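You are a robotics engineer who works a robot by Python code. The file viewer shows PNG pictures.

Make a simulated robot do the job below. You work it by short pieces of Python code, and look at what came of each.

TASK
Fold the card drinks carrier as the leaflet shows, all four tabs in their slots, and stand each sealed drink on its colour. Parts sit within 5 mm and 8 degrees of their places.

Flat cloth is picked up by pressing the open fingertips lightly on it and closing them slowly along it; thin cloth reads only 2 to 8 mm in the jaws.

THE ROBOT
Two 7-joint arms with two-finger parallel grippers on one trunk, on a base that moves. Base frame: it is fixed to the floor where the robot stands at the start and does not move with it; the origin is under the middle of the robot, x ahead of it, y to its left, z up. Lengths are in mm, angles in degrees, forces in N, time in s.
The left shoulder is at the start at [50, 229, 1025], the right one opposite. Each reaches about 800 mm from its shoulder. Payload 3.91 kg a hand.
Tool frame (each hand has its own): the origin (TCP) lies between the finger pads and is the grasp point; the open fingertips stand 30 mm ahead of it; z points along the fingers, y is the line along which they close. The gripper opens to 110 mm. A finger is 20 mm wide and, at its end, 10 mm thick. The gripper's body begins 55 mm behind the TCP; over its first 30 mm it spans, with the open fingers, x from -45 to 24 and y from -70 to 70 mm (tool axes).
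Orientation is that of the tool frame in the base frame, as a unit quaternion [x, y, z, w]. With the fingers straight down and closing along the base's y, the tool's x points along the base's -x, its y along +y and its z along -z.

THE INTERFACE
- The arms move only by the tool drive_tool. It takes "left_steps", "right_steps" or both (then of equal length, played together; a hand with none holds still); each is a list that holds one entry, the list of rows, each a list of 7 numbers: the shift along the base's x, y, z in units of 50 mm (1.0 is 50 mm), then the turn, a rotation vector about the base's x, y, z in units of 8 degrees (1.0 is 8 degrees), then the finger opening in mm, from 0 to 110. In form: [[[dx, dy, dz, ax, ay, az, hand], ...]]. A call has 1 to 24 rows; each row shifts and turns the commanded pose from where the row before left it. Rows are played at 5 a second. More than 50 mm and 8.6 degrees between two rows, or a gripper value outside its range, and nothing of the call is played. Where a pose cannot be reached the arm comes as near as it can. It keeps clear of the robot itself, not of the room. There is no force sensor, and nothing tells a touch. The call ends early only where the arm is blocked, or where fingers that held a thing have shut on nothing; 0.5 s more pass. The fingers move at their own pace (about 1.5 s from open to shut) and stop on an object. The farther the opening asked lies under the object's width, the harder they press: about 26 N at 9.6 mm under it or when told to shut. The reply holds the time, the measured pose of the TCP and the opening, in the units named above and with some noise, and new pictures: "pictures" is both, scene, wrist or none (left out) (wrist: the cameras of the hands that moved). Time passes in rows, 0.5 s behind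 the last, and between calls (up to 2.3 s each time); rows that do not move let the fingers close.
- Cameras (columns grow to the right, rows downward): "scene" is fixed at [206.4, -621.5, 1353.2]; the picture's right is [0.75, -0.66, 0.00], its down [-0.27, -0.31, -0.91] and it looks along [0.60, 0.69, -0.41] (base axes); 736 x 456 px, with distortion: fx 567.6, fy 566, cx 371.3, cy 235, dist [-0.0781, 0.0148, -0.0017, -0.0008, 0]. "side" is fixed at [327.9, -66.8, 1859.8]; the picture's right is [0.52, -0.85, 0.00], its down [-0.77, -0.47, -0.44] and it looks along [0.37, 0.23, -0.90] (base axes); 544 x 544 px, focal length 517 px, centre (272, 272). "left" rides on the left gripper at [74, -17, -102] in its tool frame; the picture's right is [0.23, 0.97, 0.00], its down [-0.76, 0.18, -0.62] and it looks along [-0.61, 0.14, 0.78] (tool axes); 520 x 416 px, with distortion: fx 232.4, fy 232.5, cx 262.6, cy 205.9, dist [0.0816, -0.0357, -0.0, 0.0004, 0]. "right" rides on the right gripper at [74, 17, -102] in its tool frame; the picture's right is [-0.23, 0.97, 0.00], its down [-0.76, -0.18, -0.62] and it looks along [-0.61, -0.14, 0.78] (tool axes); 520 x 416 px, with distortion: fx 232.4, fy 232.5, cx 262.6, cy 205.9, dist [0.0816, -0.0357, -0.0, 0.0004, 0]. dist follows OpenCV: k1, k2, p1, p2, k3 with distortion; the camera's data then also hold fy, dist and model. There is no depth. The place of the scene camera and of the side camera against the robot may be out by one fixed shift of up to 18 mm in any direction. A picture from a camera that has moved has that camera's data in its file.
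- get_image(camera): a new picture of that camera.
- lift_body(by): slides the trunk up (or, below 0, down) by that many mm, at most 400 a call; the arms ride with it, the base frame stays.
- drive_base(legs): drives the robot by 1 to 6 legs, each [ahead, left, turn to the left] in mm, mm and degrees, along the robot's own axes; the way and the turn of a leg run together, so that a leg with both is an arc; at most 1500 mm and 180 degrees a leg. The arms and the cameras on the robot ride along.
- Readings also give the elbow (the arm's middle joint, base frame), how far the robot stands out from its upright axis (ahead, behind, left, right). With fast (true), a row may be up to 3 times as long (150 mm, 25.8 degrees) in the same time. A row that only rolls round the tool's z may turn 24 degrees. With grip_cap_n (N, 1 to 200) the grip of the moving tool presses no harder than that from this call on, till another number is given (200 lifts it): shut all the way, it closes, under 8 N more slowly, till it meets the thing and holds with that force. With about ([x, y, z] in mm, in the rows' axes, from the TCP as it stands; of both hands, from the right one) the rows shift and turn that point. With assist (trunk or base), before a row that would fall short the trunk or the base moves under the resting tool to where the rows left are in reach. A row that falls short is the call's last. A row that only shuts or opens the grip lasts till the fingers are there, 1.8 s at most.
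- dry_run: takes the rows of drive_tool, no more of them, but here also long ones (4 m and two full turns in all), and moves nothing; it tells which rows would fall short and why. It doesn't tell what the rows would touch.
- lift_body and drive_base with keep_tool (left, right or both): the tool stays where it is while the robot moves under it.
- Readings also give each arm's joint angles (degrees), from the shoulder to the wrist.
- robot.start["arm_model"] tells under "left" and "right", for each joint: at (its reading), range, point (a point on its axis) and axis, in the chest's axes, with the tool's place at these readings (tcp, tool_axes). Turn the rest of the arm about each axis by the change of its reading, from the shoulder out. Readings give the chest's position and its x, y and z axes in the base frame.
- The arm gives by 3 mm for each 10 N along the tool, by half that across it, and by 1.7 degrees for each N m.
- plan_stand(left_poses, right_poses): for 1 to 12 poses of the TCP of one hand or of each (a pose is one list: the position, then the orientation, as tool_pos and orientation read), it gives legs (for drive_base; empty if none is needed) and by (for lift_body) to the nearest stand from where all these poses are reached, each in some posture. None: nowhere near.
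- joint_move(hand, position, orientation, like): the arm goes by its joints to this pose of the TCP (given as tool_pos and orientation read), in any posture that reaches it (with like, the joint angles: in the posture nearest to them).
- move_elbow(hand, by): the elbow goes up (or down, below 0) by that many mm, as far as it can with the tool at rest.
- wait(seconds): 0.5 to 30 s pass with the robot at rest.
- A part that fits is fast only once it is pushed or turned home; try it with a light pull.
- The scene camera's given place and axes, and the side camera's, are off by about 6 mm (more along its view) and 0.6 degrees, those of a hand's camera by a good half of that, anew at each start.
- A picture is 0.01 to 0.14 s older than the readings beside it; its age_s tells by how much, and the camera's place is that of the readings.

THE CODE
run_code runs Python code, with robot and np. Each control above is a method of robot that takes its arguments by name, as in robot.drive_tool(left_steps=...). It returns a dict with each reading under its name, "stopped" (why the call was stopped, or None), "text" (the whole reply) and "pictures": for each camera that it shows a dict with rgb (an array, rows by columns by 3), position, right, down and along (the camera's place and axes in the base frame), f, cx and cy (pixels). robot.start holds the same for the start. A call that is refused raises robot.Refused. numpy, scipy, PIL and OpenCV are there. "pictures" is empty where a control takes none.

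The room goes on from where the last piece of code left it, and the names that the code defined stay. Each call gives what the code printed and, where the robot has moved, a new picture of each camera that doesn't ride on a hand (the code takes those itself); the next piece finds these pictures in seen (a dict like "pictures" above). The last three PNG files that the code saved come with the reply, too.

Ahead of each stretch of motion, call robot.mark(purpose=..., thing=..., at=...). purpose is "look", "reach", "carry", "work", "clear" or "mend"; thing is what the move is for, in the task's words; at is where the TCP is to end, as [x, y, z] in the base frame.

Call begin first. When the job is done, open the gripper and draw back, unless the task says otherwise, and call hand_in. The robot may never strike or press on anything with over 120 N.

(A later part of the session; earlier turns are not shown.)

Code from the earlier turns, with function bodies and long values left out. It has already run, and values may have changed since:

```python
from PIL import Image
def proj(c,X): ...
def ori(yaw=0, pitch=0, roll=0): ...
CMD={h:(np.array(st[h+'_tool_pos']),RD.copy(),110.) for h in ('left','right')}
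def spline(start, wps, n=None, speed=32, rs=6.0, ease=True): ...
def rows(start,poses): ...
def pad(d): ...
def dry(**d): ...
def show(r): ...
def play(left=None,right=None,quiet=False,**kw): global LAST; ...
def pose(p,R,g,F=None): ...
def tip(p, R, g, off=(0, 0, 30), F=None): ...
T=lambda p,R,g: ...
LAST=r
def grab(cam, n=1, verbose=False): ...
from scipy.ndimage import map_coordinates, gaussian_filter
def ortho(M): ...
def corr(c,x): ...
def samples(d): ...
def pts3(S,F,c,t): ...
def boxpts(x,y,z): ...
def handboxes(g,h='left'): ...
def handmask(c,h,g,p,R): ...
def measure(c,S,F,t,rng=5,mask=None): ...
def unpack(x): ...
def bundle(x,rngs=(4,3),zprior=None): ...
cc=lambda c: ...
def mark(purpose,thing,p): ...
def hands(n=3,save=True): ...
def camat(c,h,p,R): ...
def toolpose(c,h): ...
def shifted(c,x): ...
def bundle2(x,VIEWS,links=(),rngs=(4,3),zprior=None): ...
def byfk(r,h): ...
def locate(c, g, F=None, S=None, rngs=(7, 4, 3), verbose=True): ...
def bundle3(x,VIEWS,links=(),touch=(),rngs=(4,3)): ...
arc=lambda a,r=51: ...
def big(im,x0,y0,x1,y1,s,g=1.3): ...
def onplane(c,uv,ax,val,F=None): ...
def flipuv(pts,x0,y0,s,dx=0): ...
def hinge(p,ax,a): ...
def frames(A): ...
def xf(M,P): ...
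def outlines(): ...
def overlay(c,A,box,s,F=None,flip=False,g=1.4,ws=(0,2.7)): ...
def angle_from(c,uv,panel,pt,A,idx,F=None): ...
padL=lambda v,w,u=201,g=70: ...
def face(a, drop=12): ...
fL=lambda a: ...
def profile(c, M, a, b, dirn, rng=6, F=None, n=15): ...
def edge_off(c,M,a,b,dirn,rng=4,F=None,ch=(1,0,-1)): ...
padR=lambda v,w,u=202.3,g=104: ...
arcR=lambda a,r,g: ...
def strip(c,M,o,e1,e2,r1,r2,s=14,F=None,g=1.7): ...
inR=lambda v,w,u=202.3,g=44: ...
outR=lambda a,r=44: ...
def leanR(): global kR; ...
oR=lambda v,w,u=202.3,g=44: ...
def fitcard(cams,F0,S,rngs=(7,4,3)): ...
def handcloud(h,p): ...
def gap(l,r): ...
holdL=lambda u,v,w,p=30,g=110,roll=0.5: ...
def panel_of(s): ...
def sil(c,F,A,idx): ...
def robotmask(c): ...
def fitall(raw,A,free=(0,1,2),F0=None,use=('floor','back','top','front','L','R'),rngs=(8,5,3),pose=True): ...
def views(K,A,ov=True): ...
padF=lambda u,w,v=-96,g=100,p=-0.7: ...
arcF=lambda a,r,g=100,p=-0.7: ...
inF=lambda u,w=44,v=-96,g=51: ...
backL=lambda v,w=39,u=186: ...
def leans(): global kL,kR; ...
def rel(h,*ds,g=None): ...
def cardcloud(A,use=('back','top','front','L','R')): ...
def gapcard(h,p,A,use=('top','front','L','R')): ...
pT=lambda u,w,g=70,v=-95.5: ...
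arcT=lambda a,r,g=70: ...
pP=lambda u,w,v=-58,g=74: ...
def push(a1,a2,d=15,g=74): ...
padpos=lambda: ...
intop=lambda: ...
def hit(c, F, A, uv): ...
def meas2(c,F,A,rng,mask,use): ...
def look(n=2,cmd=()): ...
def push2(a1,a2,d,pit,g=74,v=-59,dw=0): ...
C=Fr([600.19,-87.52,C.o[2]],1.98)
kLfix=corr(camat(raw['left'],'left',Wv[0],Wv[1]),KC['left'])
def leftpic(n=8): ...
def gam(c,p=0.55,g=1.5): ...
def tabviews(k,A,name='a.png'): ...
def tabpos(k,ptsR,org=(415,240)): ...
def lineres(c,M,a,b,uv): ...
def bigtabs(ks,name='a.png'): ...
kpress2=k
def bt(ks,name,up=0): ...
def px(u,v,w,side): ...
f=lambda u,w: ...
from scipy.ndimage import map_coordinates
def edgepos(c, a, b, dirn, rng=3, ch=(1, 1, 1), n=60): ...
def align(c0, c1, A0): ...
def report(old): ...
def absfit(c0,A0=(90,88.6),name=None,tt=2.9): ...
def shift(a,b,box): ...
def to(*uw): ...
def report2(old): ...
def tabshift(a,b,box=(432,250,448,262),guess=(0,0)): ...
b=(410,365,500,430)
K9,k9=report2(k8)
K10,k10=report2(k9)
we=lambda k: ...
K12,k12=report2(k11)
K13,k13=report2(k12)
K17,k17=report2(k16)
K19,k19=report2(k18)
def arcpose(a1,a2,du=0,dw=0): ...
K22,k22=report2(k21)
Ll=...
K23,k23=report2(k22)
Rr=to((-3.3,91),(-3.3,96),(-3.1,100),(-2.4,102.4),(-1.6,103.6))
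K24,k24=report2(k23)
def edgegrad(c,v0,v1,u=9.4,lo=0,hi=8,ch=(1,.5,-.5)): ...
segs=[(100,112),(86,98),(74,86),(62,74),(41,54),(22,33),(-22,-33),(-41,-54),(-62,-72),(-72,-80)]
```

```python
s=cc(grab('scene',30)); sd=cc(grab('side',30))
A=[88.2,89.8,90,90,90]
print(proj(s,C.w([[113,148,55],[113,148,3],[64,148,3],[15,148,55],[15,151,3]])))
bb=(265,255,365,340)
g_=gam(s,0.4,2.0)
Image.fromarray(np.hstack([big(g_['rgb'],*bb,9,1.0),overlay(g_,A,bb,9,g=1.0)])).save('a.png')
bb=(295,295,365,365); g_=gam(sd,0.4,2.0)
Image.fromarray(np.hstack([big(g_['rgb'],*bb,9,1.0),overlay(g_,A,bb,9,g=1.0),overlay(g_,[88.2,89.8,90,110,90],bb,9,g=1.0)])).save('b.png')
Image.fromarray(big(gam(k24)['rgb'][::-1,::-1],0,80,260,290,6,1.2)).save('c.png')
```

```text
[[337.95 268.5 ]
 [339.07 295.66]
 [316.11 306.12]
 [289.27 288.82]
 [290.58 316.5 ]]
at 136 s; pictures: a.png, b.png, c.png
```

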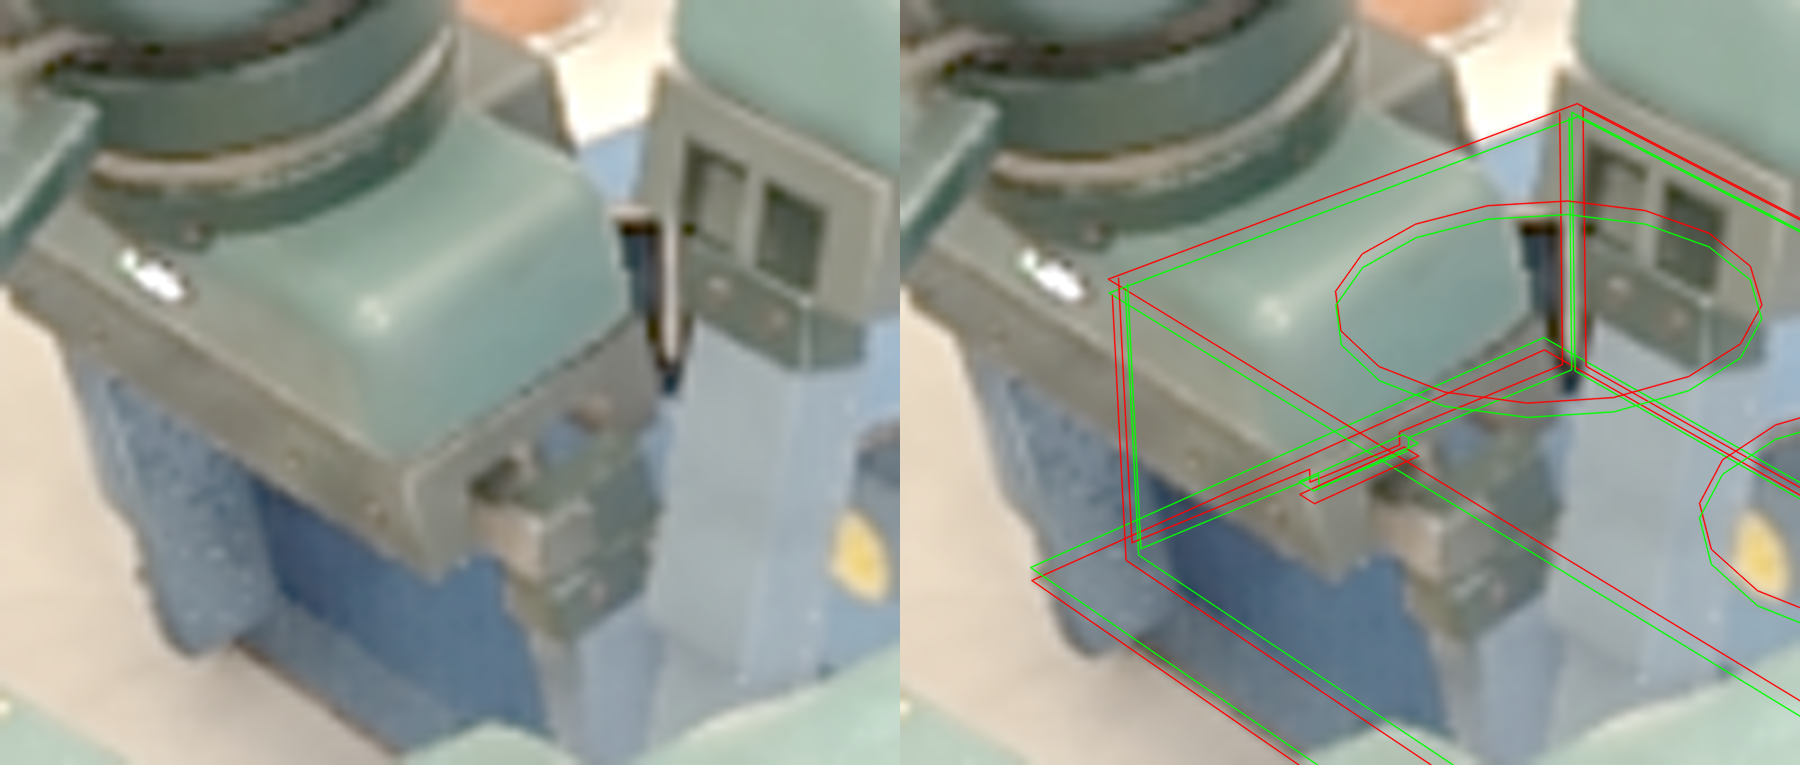

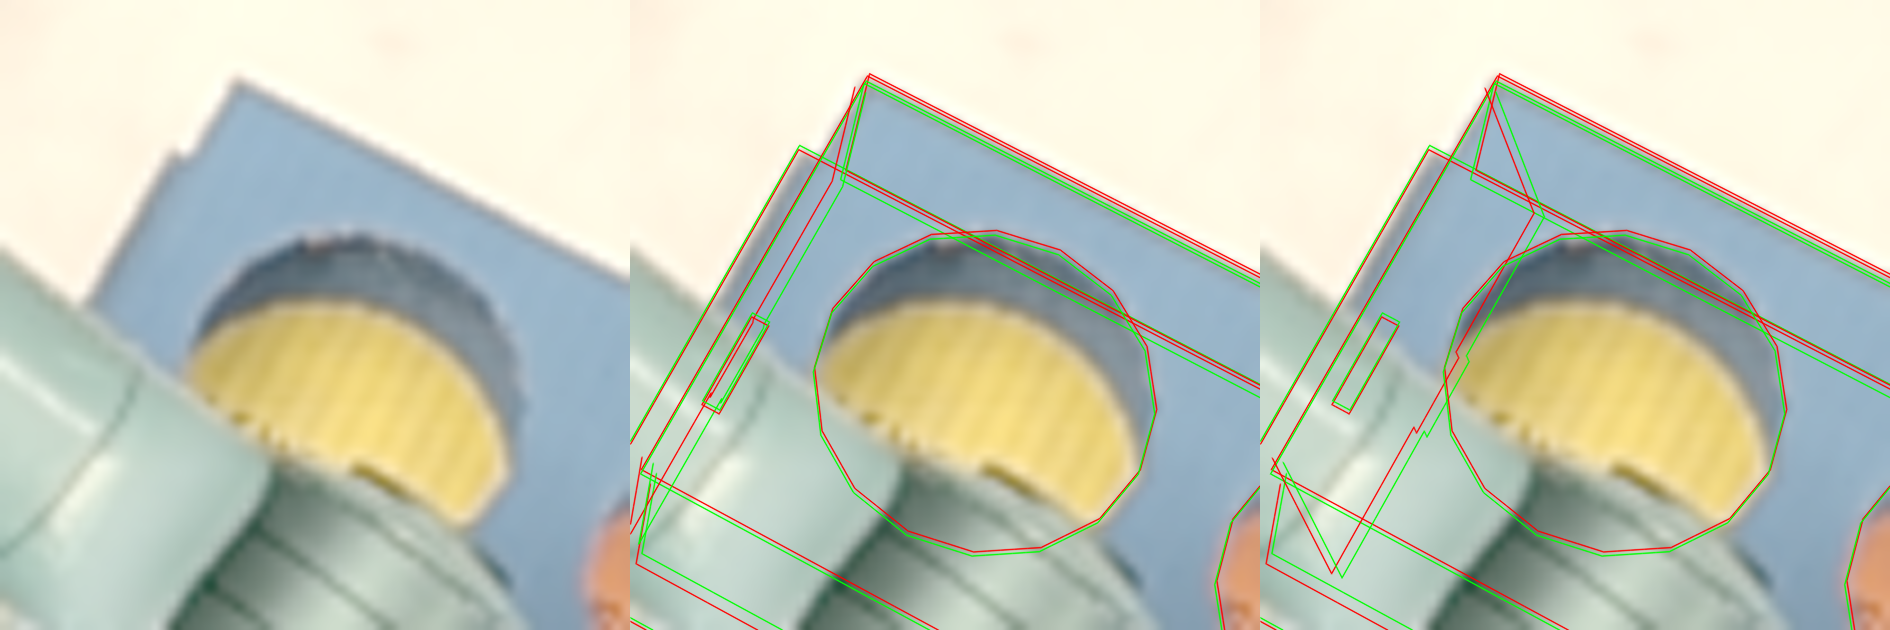

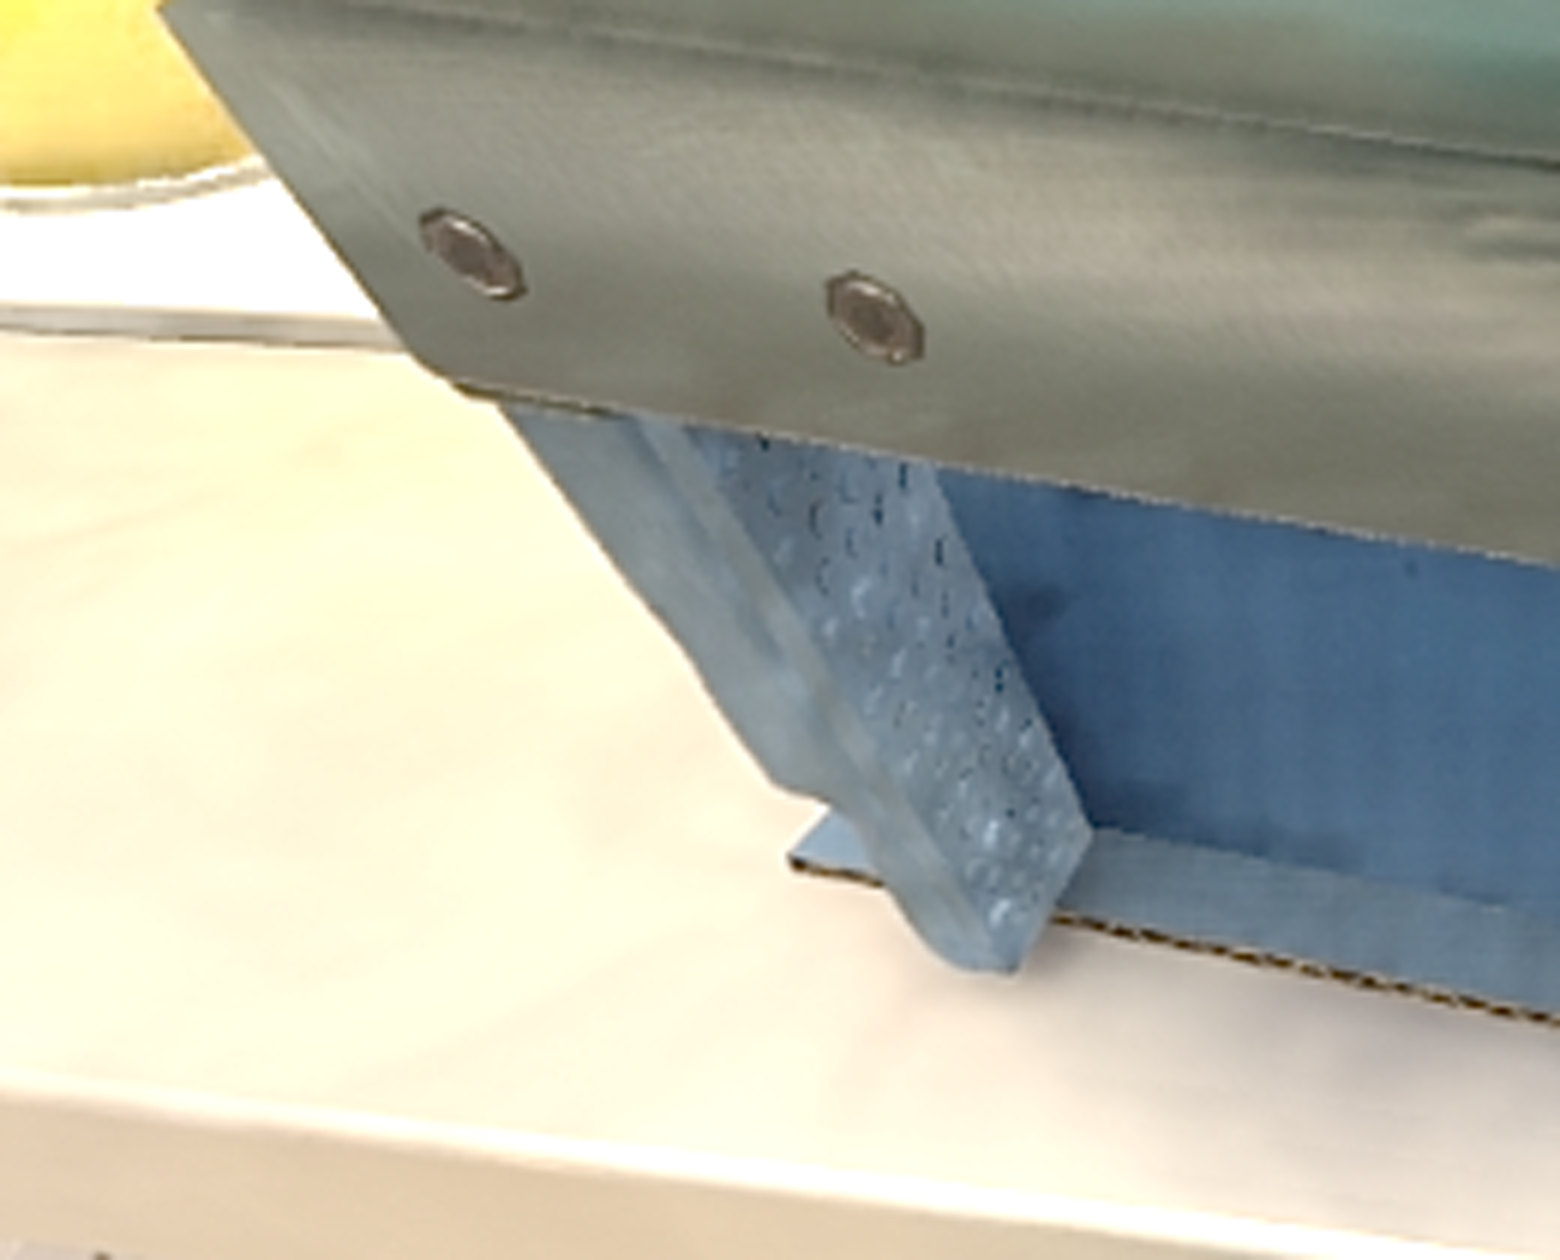

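```python
fL=lambda u,w,p,g=70,v=87: tip([u,v,w],ori(0,p,0.3),g)
Ll=spline(CMD['left'],[fL(-8,38,22,v=78),fL(-2,63,35),fL(7.6,64.3,38)],n=8)
Rr=to((-2.0,102.4),(-2.5,101),(-3.0,99.4),(-3.2,97),(-3.2,94),(-3.2,92),(-3.2,92),(-3.2,92))
print([gap(l,r_p) for l,r_p in zip(Ll,Rr)],[gapcard('left',l,[90,90,90,90,90]) for l in Ll])
dry(left=Ll+[fL(15.8,46,38)],right=Rr)
print(LAST['stands out'],LAST['robot x, y, heading'],LAST['left_elbow'])
```

```text
[16, 23, 32, 33, 30, 34, 38, 34] [8, 10, 11, 10, 8, 12, 14, 9]
every row is in reach
[407.0, 295.0, 368.0, 461.0] [276.2, -72.2, 7.0] [559.0, 267.8, 1166.0]
at 136 s; pictures: scene, side
```

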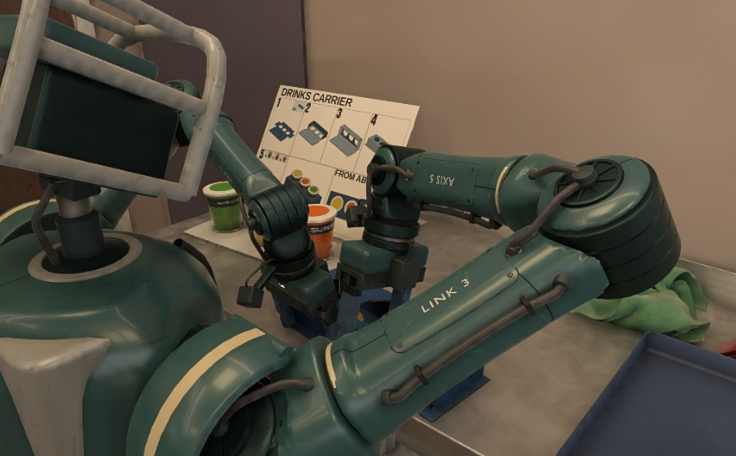

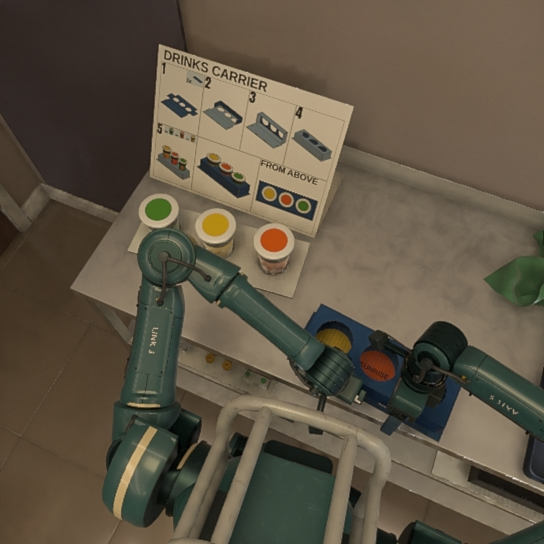

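```python
mark('reach','card drinks carrier: the front wall, over its tabs',Ll)
r=play(left=Ll,right=Rr)
raw=look(6); K25={n:cc(raw[n]) for n in raw}
x,_=absfit(K25['right'],(90,90))
Image.fromarray(overlay(gam(K25['left']),[90,90,90,90,90],(0,130,520,416),3,flip=True,g=1.2)).save('a.png')
Image.fromarray(big(gam(K25['scene'])['rgb'],200,170,450,350,6,1.2)).save('c.png')
```

```text
left tcp [-11.63  85.77  88.35] err [-0.76 -1.1   0.41] rot [-0.07 -0.07  0.16] grip 70.2 q [ 132.   18. -101.  140.  -96.   78.  -61.]
right tcp [ -3.97 -60.08  96.25] err [-0.77 -1.48  4.25] rot [-0.09 -0.86 -0.09] grip 72.8 q [ 130.   36. -111.  119.  -46.   82.  -13.]
t 138.1 stopped None chest [280.8, -73.4, 1024.1]
a1 a2 rd rh cr [90.38 89.93 40.79 36.57  1.09] +- [0.16 0.28 0.04 0.03 0.08] cam [ 0.46  0.73  0.03 -0.36  0.05  0.1 ] [0.11, 0.09, 0.22, 0.19, 0.14, 0.1]
at 138 s; pictures: scene, side, a.png, c.png
```

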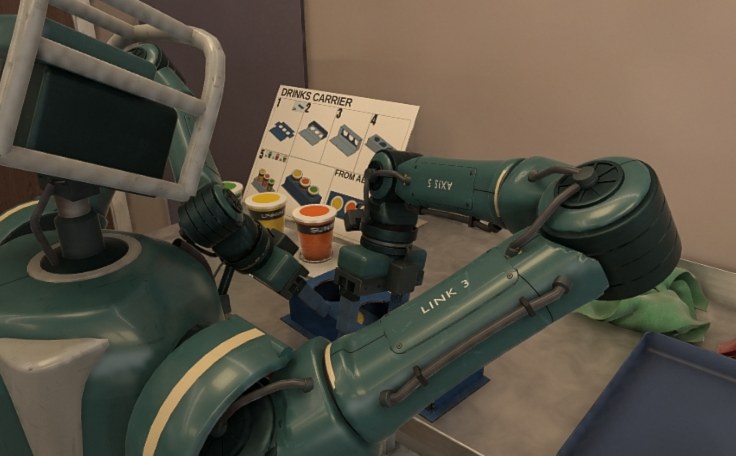

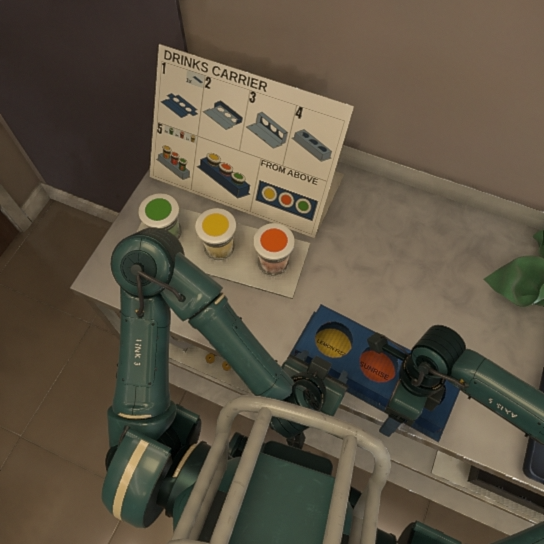

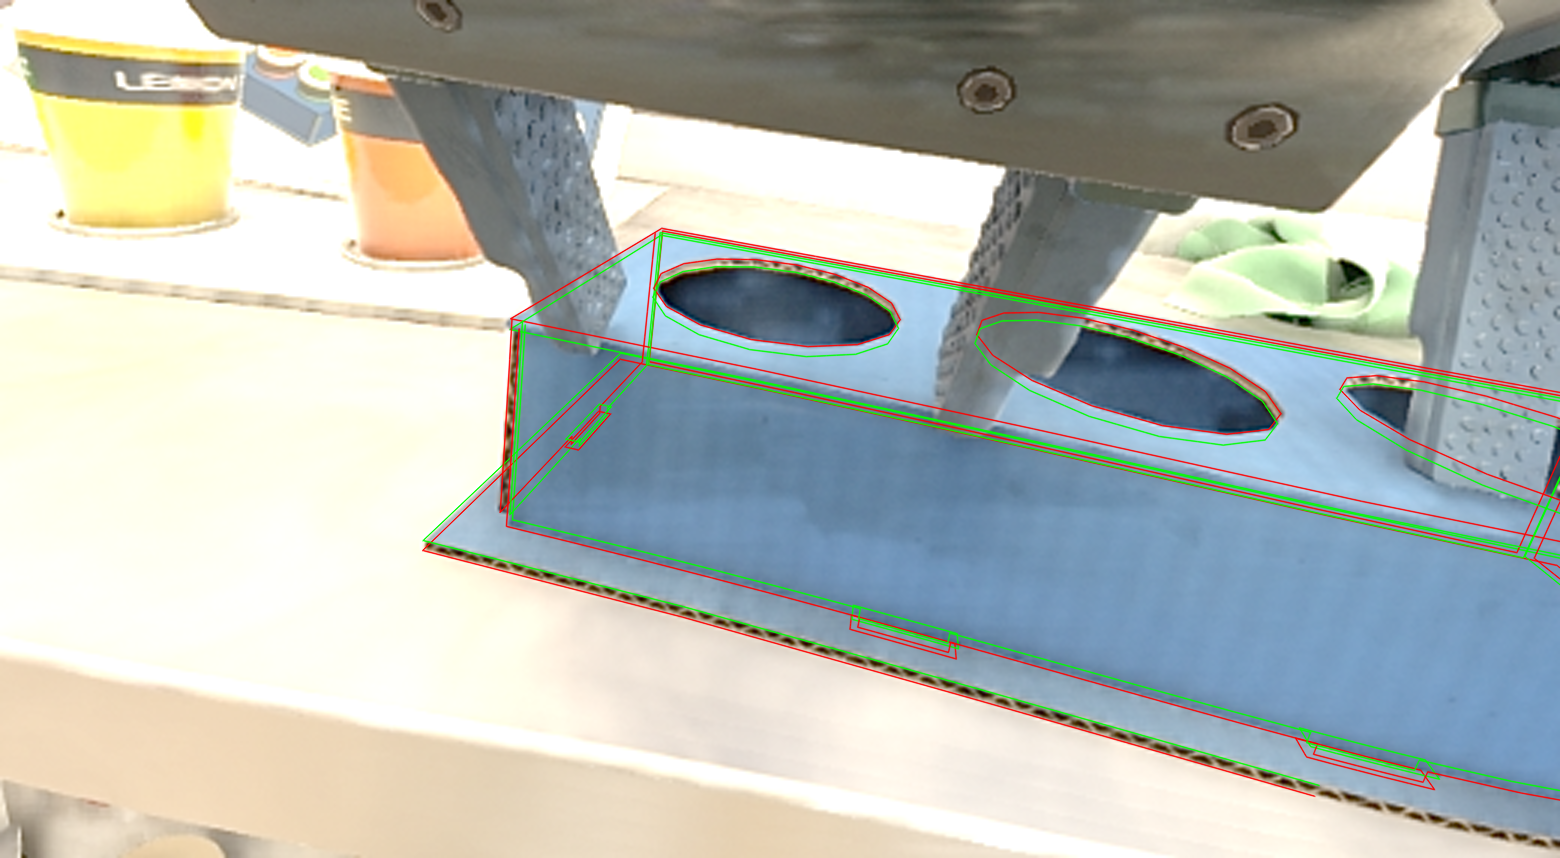

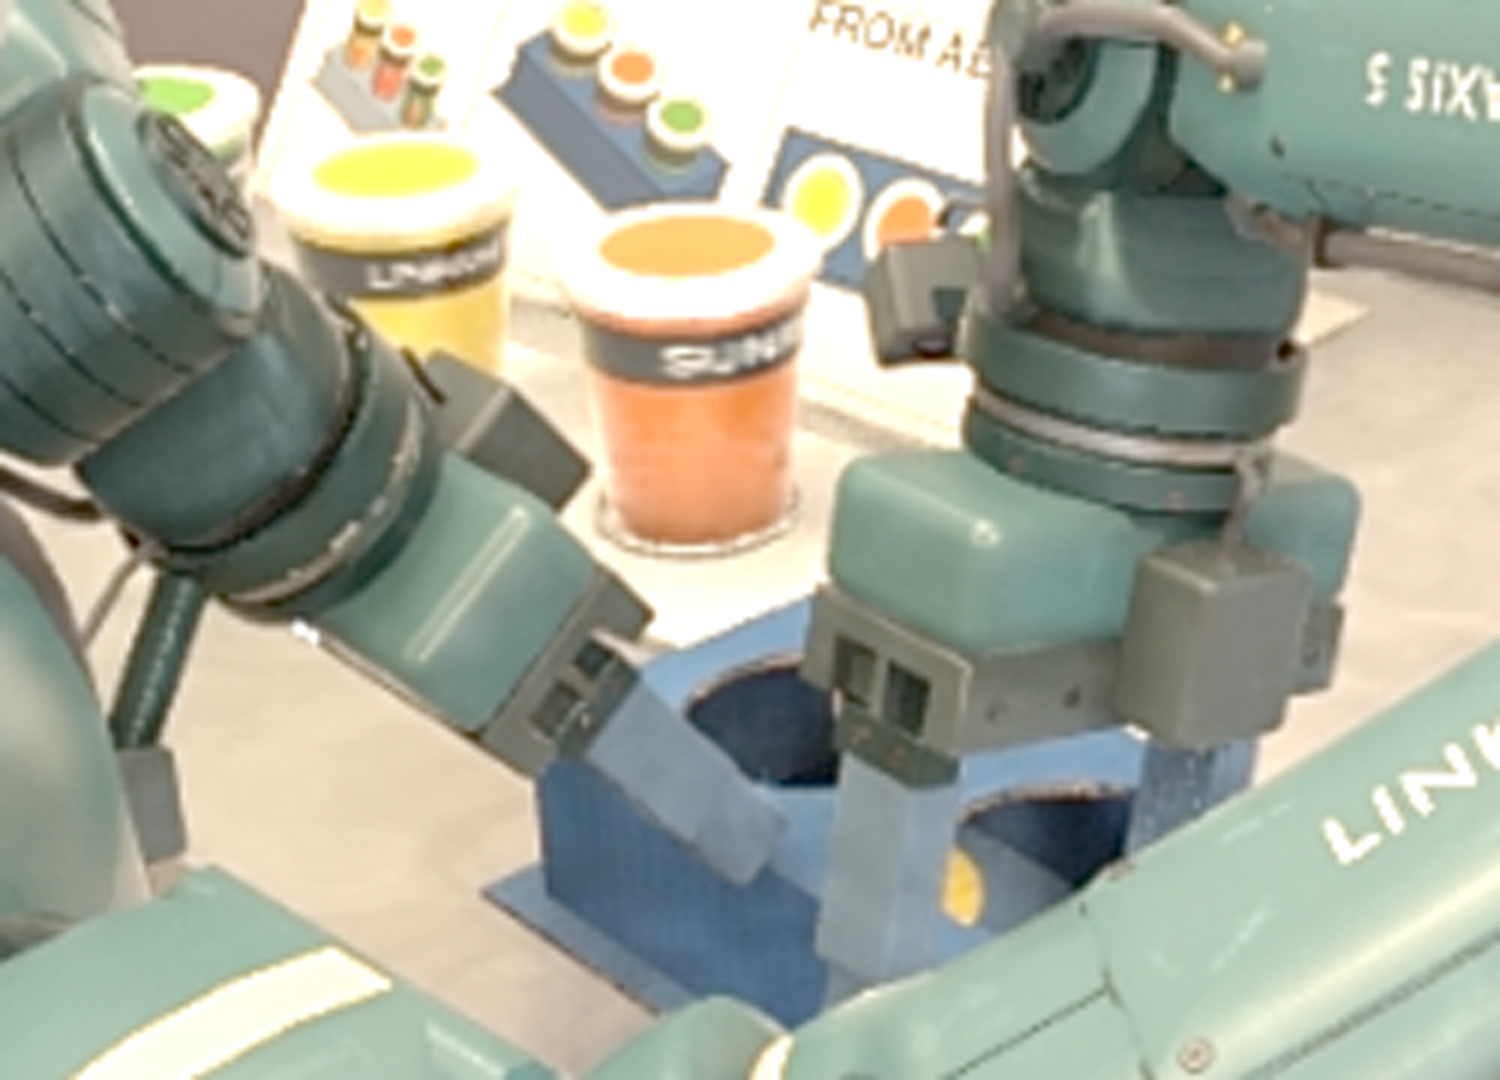

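```python
Ll=[fL(10.9+d*0.407,57-d*0.914,38) for d in (-5,-1,3,7,10,12)]
mark('work','card drinks carrier: press the front wall over its tabs',Ll)
r=play(left=Ll)
raw=look(6); K26={n:cc(raw[n]) for n in raw}
x,_=absfit(K26['right'],(90,90))
Image.fromarray(big(gam(K26['left'])['rgb'][::-1,::-1],120,190,520,416,4,1.2)).save('a.png')
Image.fromarray(big(gam(K26['scene'])['rgb'],260,260,380,350,12,1.2)).save('c.png')
```

```text
left tcp [-8.78 87.18 79.45] err [-6.1   0.3   9.78] rot [-0.3  -1.05  0.08] grip 69.7 q [ 131.   17. -103.  140. -100.   78.  -60.]
right tcp [ -3.68 -60.39  98.05] err [-0.48 -1.79  6.05] rot [-0.11 -1.19 -0.17] grip 73.4 q [ 130.   36. -112.  119.  -46.   82.  -13.]
t 139.5 stopped None chest [277.4, -73.6, 1024.7]
a1 a2 rd rh cr [90.2  90.07 40.81 36.56  1.08] +- [0.16 0.28 0.04 0.03 0.08] cam [ 0.29  0.8  -0.82 -0.35  0.06  0.12] [0.1, 0.11, 0.1, 0.1, 0.11, 0.09]
at 140 s; pictures: scene, side, a.png, c.png
```

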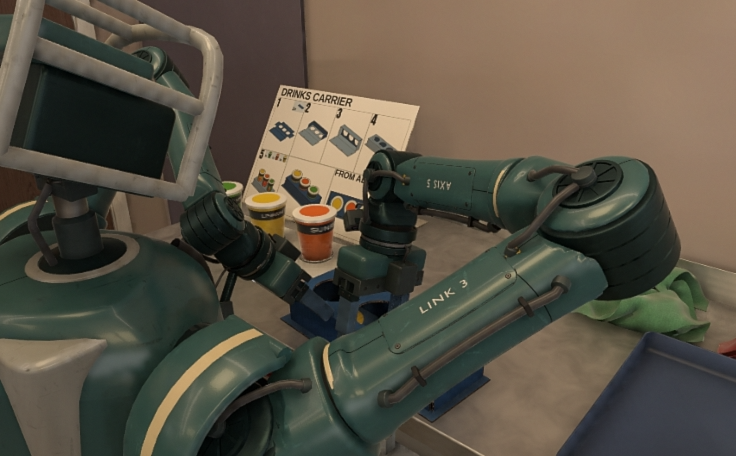

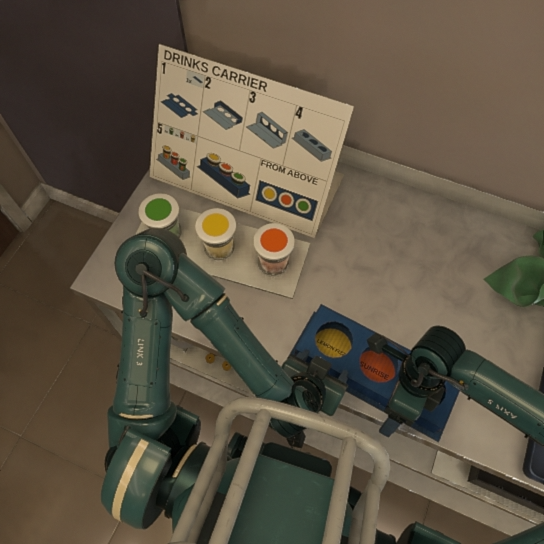

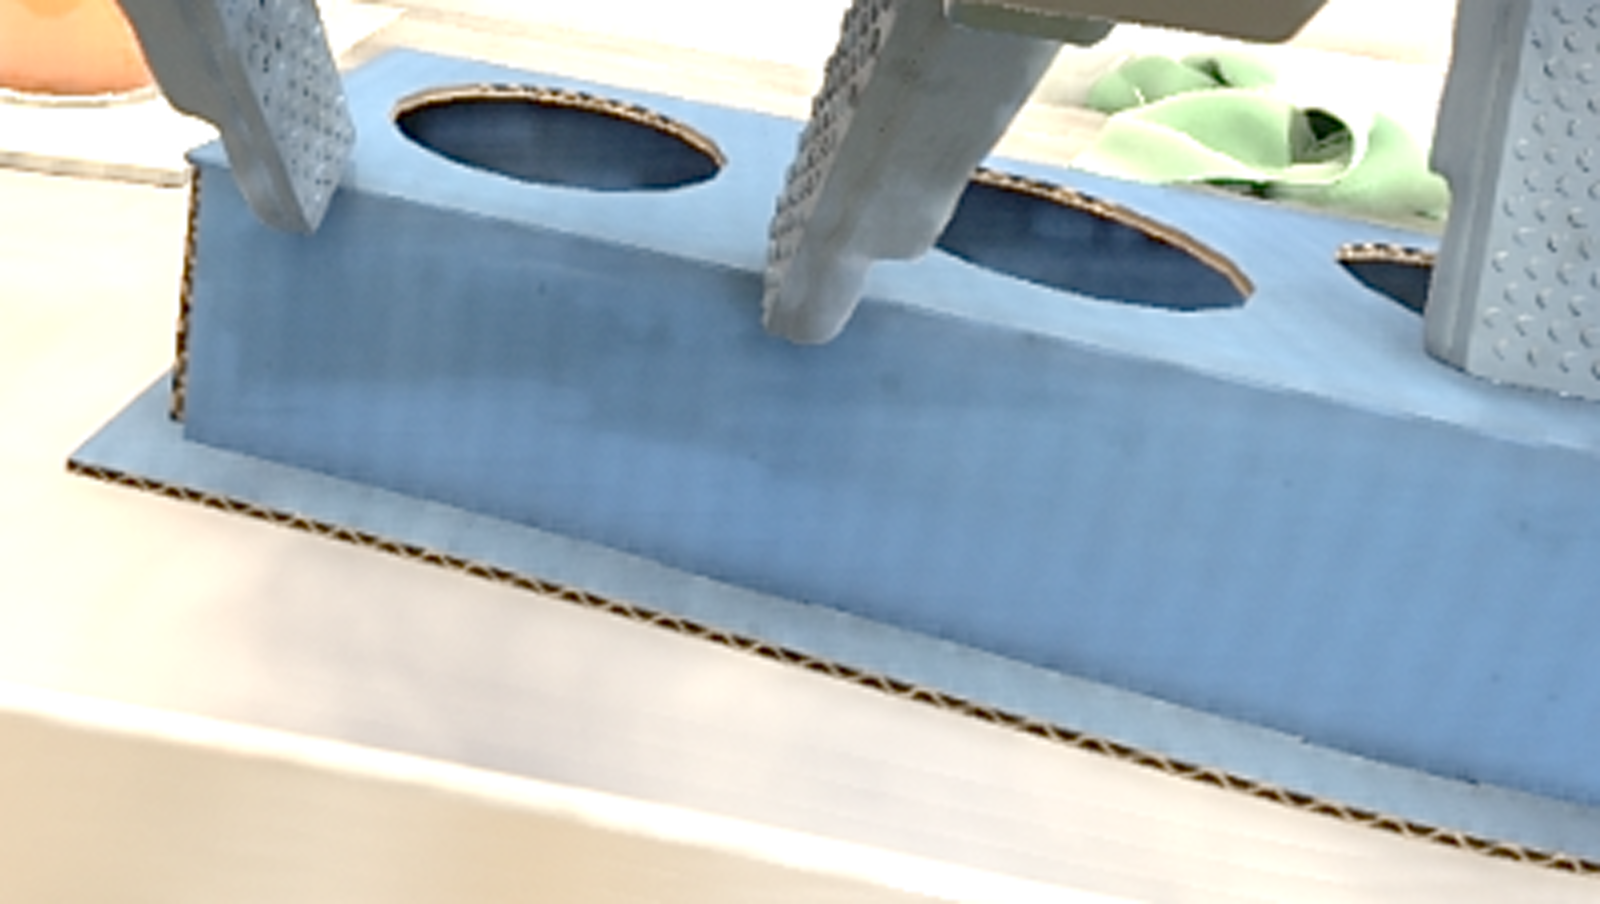

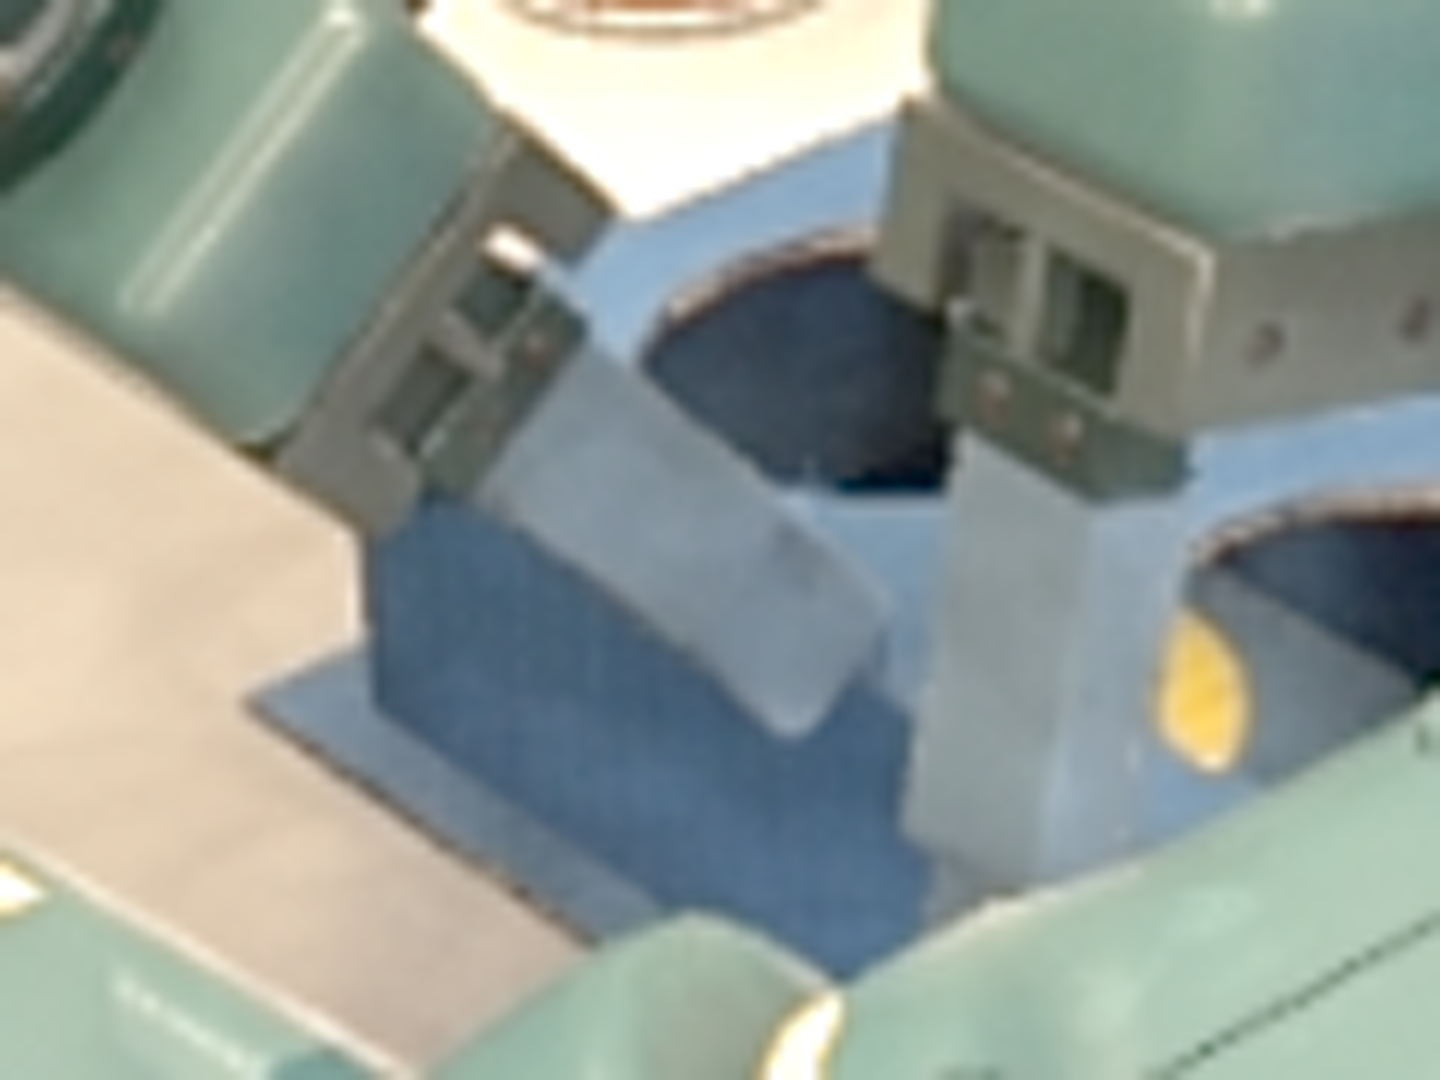

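```python
Ll=[fL(10.9+d*0.407,57-d*0.914,38) for d in (9,4,-2,-7,-10,-11,-11)]
Rr=to((-3.2,92),(-3.2,92),(-3.2,93),(-3.2,96),(-3.1,100),(-2.4,102.2),(-1.8,103.2))
mark('clear','card drinks carrier: check that the tabs hold',Rr)
r=play(left=Ll,right=Rr)
raw=look(6); K27={n:cc(raw[n]) for n in raw}
x,_=absfit(K27['right'],(89.5,90))
Image.fromarray(big(gam(K27['left'])['rgb'][::-1,::-1],120,190,520,416,4,1.2)).save('a.png')
```

```text
left tcp [-13.41  86.53  90.45] err [-1.36 -0.34 -0.24] rot [-0.18 -0.07  0.12] grip 69.8 q [ 132.   18. -100.  140.  -96.   79.  -61.]
right tcp [ -2.17 -60.14 102.55] err [-0.37 -1.54 -0.65] rot [-0.23 -0.04  0.01] grip 74.0 q [ 130.   36. -111.  118.  -45.   84.  -14.]
t 141.9 stopped None chest [281.3, -72.8, 1024.3]
a1 a2 rd rh cr [87.54 89.99 40.82 36.54  1.07] +- [0.16 0.29 0.04 0.03 0.08] cam [ 0.22  0.39 -0.17 -0.37  0.03  0.17] [0.08, 0.03, 0.15, 0.16, 0.11, 0.09]
at 142 s; pictures: scene, side, a.png
```

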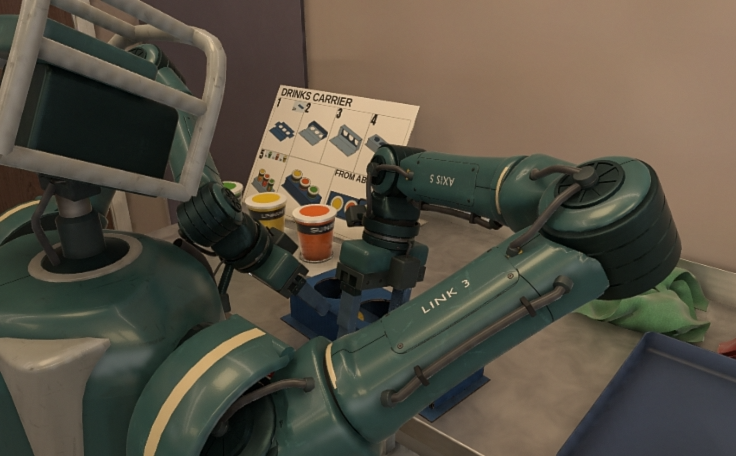

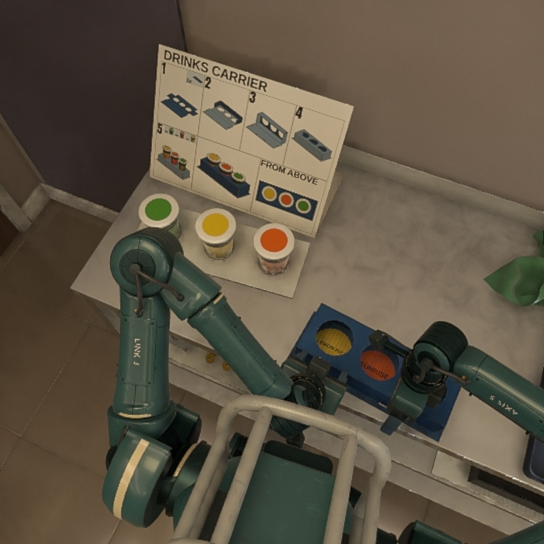

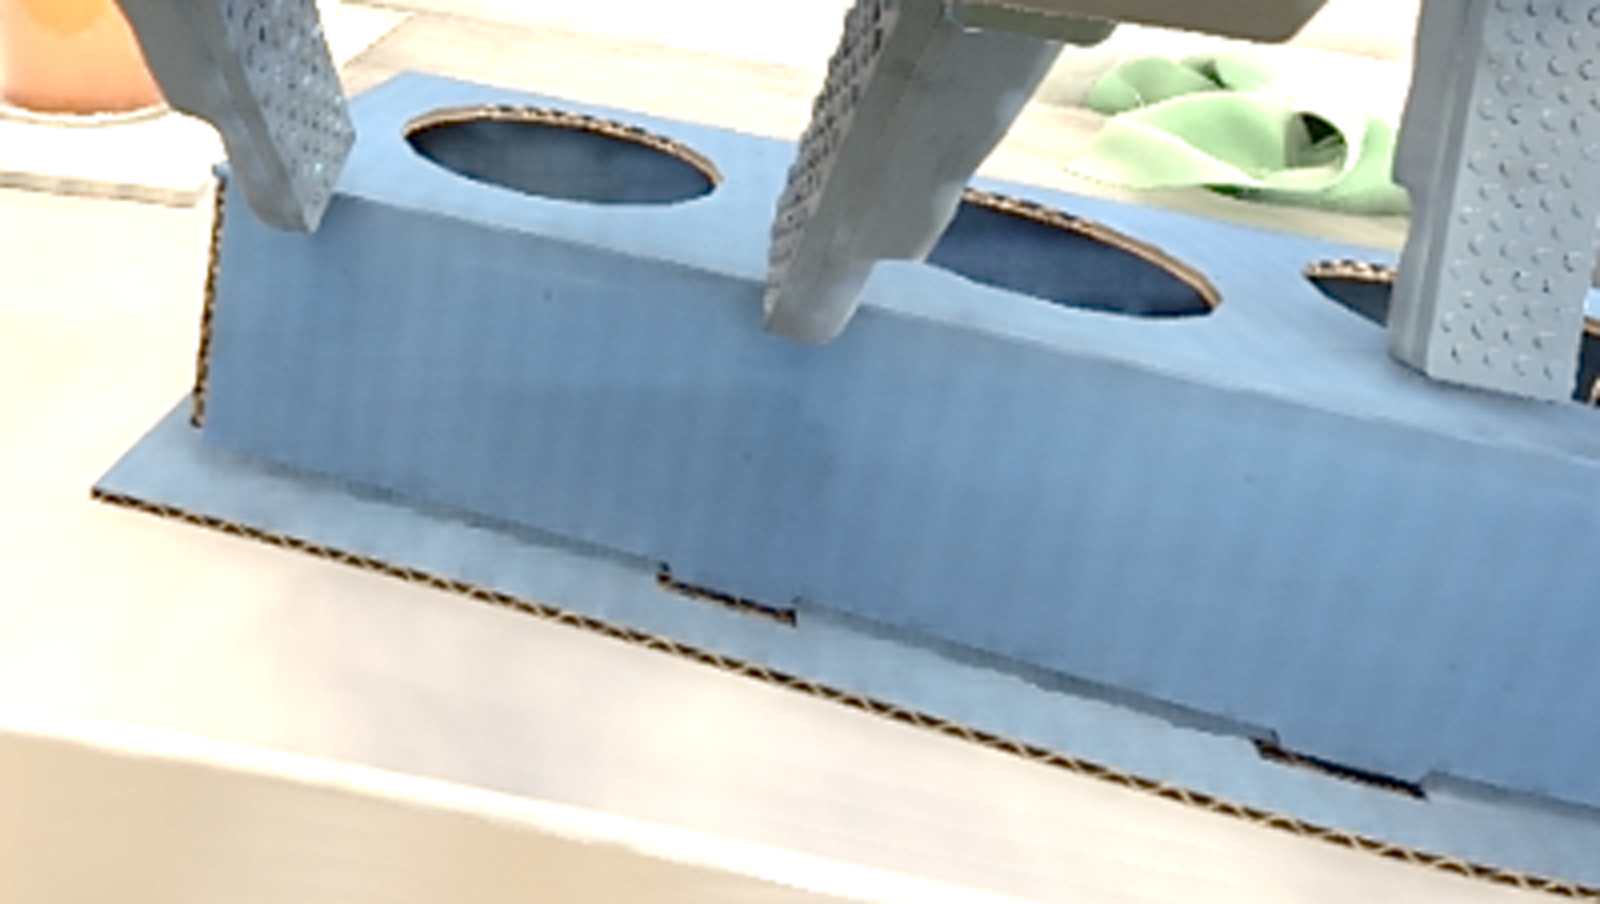

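```python
p0=push2(87.6,90,12,-15)[0]; base=CMD['right']
Rr=[arcpose(a,90) for a in (86,83,79,75,71,68.5,68)]
print([gap(CMD['left'],p) for p in Rr],[gapcard('left',CMD['left'],[a,90,90,90,90]) for a in (87,84,80,75,68)],[gapcard('left',CMD['left'],[a,a,90,90,90]) for a in (88,86,84,80)])
Ll=spline(CMD['left'],[fL(-12,66,34)],n=5)
mark('mend','card drinks carrier: lift the tabs clear',Rr)
r=play(left=Ll,right=Rr)
raw=look(6); K28={n:cc(raw[n]) for n in raw}
F_,A,K=fitall(raw,[68,90,90,90,90],free=(0,1),pose=False)
views(K,A)
```

```text
[44, 49, 49, 49, 49, 49, 49] [10, 8, 8, 13, 17] [8, 4, 5, 7]
left tcp [-27.7   87.03  90.55] err [ 1.08  0.16 -0.32] rot [-0.33 -0.33  0.05] grip 69.8 q [132.  19. -98. 141. -91.  78. -62.]
right tcp [ 21.9  -61.47 127.35] err [-1.52 -2.87 -0.51] rot [-0.15  0.04 -0.  ] grip 73.9 q [ 130.   35. -110.  111.  -44.   89.  -17.]
t 143.5 stopped None chest [281.4, -72.8, 1024.3]
card [600.2  -87.51   1.98] angles [71.45 87.65 90.   90.   90.  ] [(75, 0.08), (25, 0.08), (11, 0.1), (56, 1.25)]
left vis [-31.13  87.38  89.99] cmd [-28.79  86.86  90.87]
right vis [ 20.33 -59.62 126.83] cmd [ 23.41 -58.61 127.87]
at 144 s; pictures: scene, side, a.png, b.png, c.png
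```

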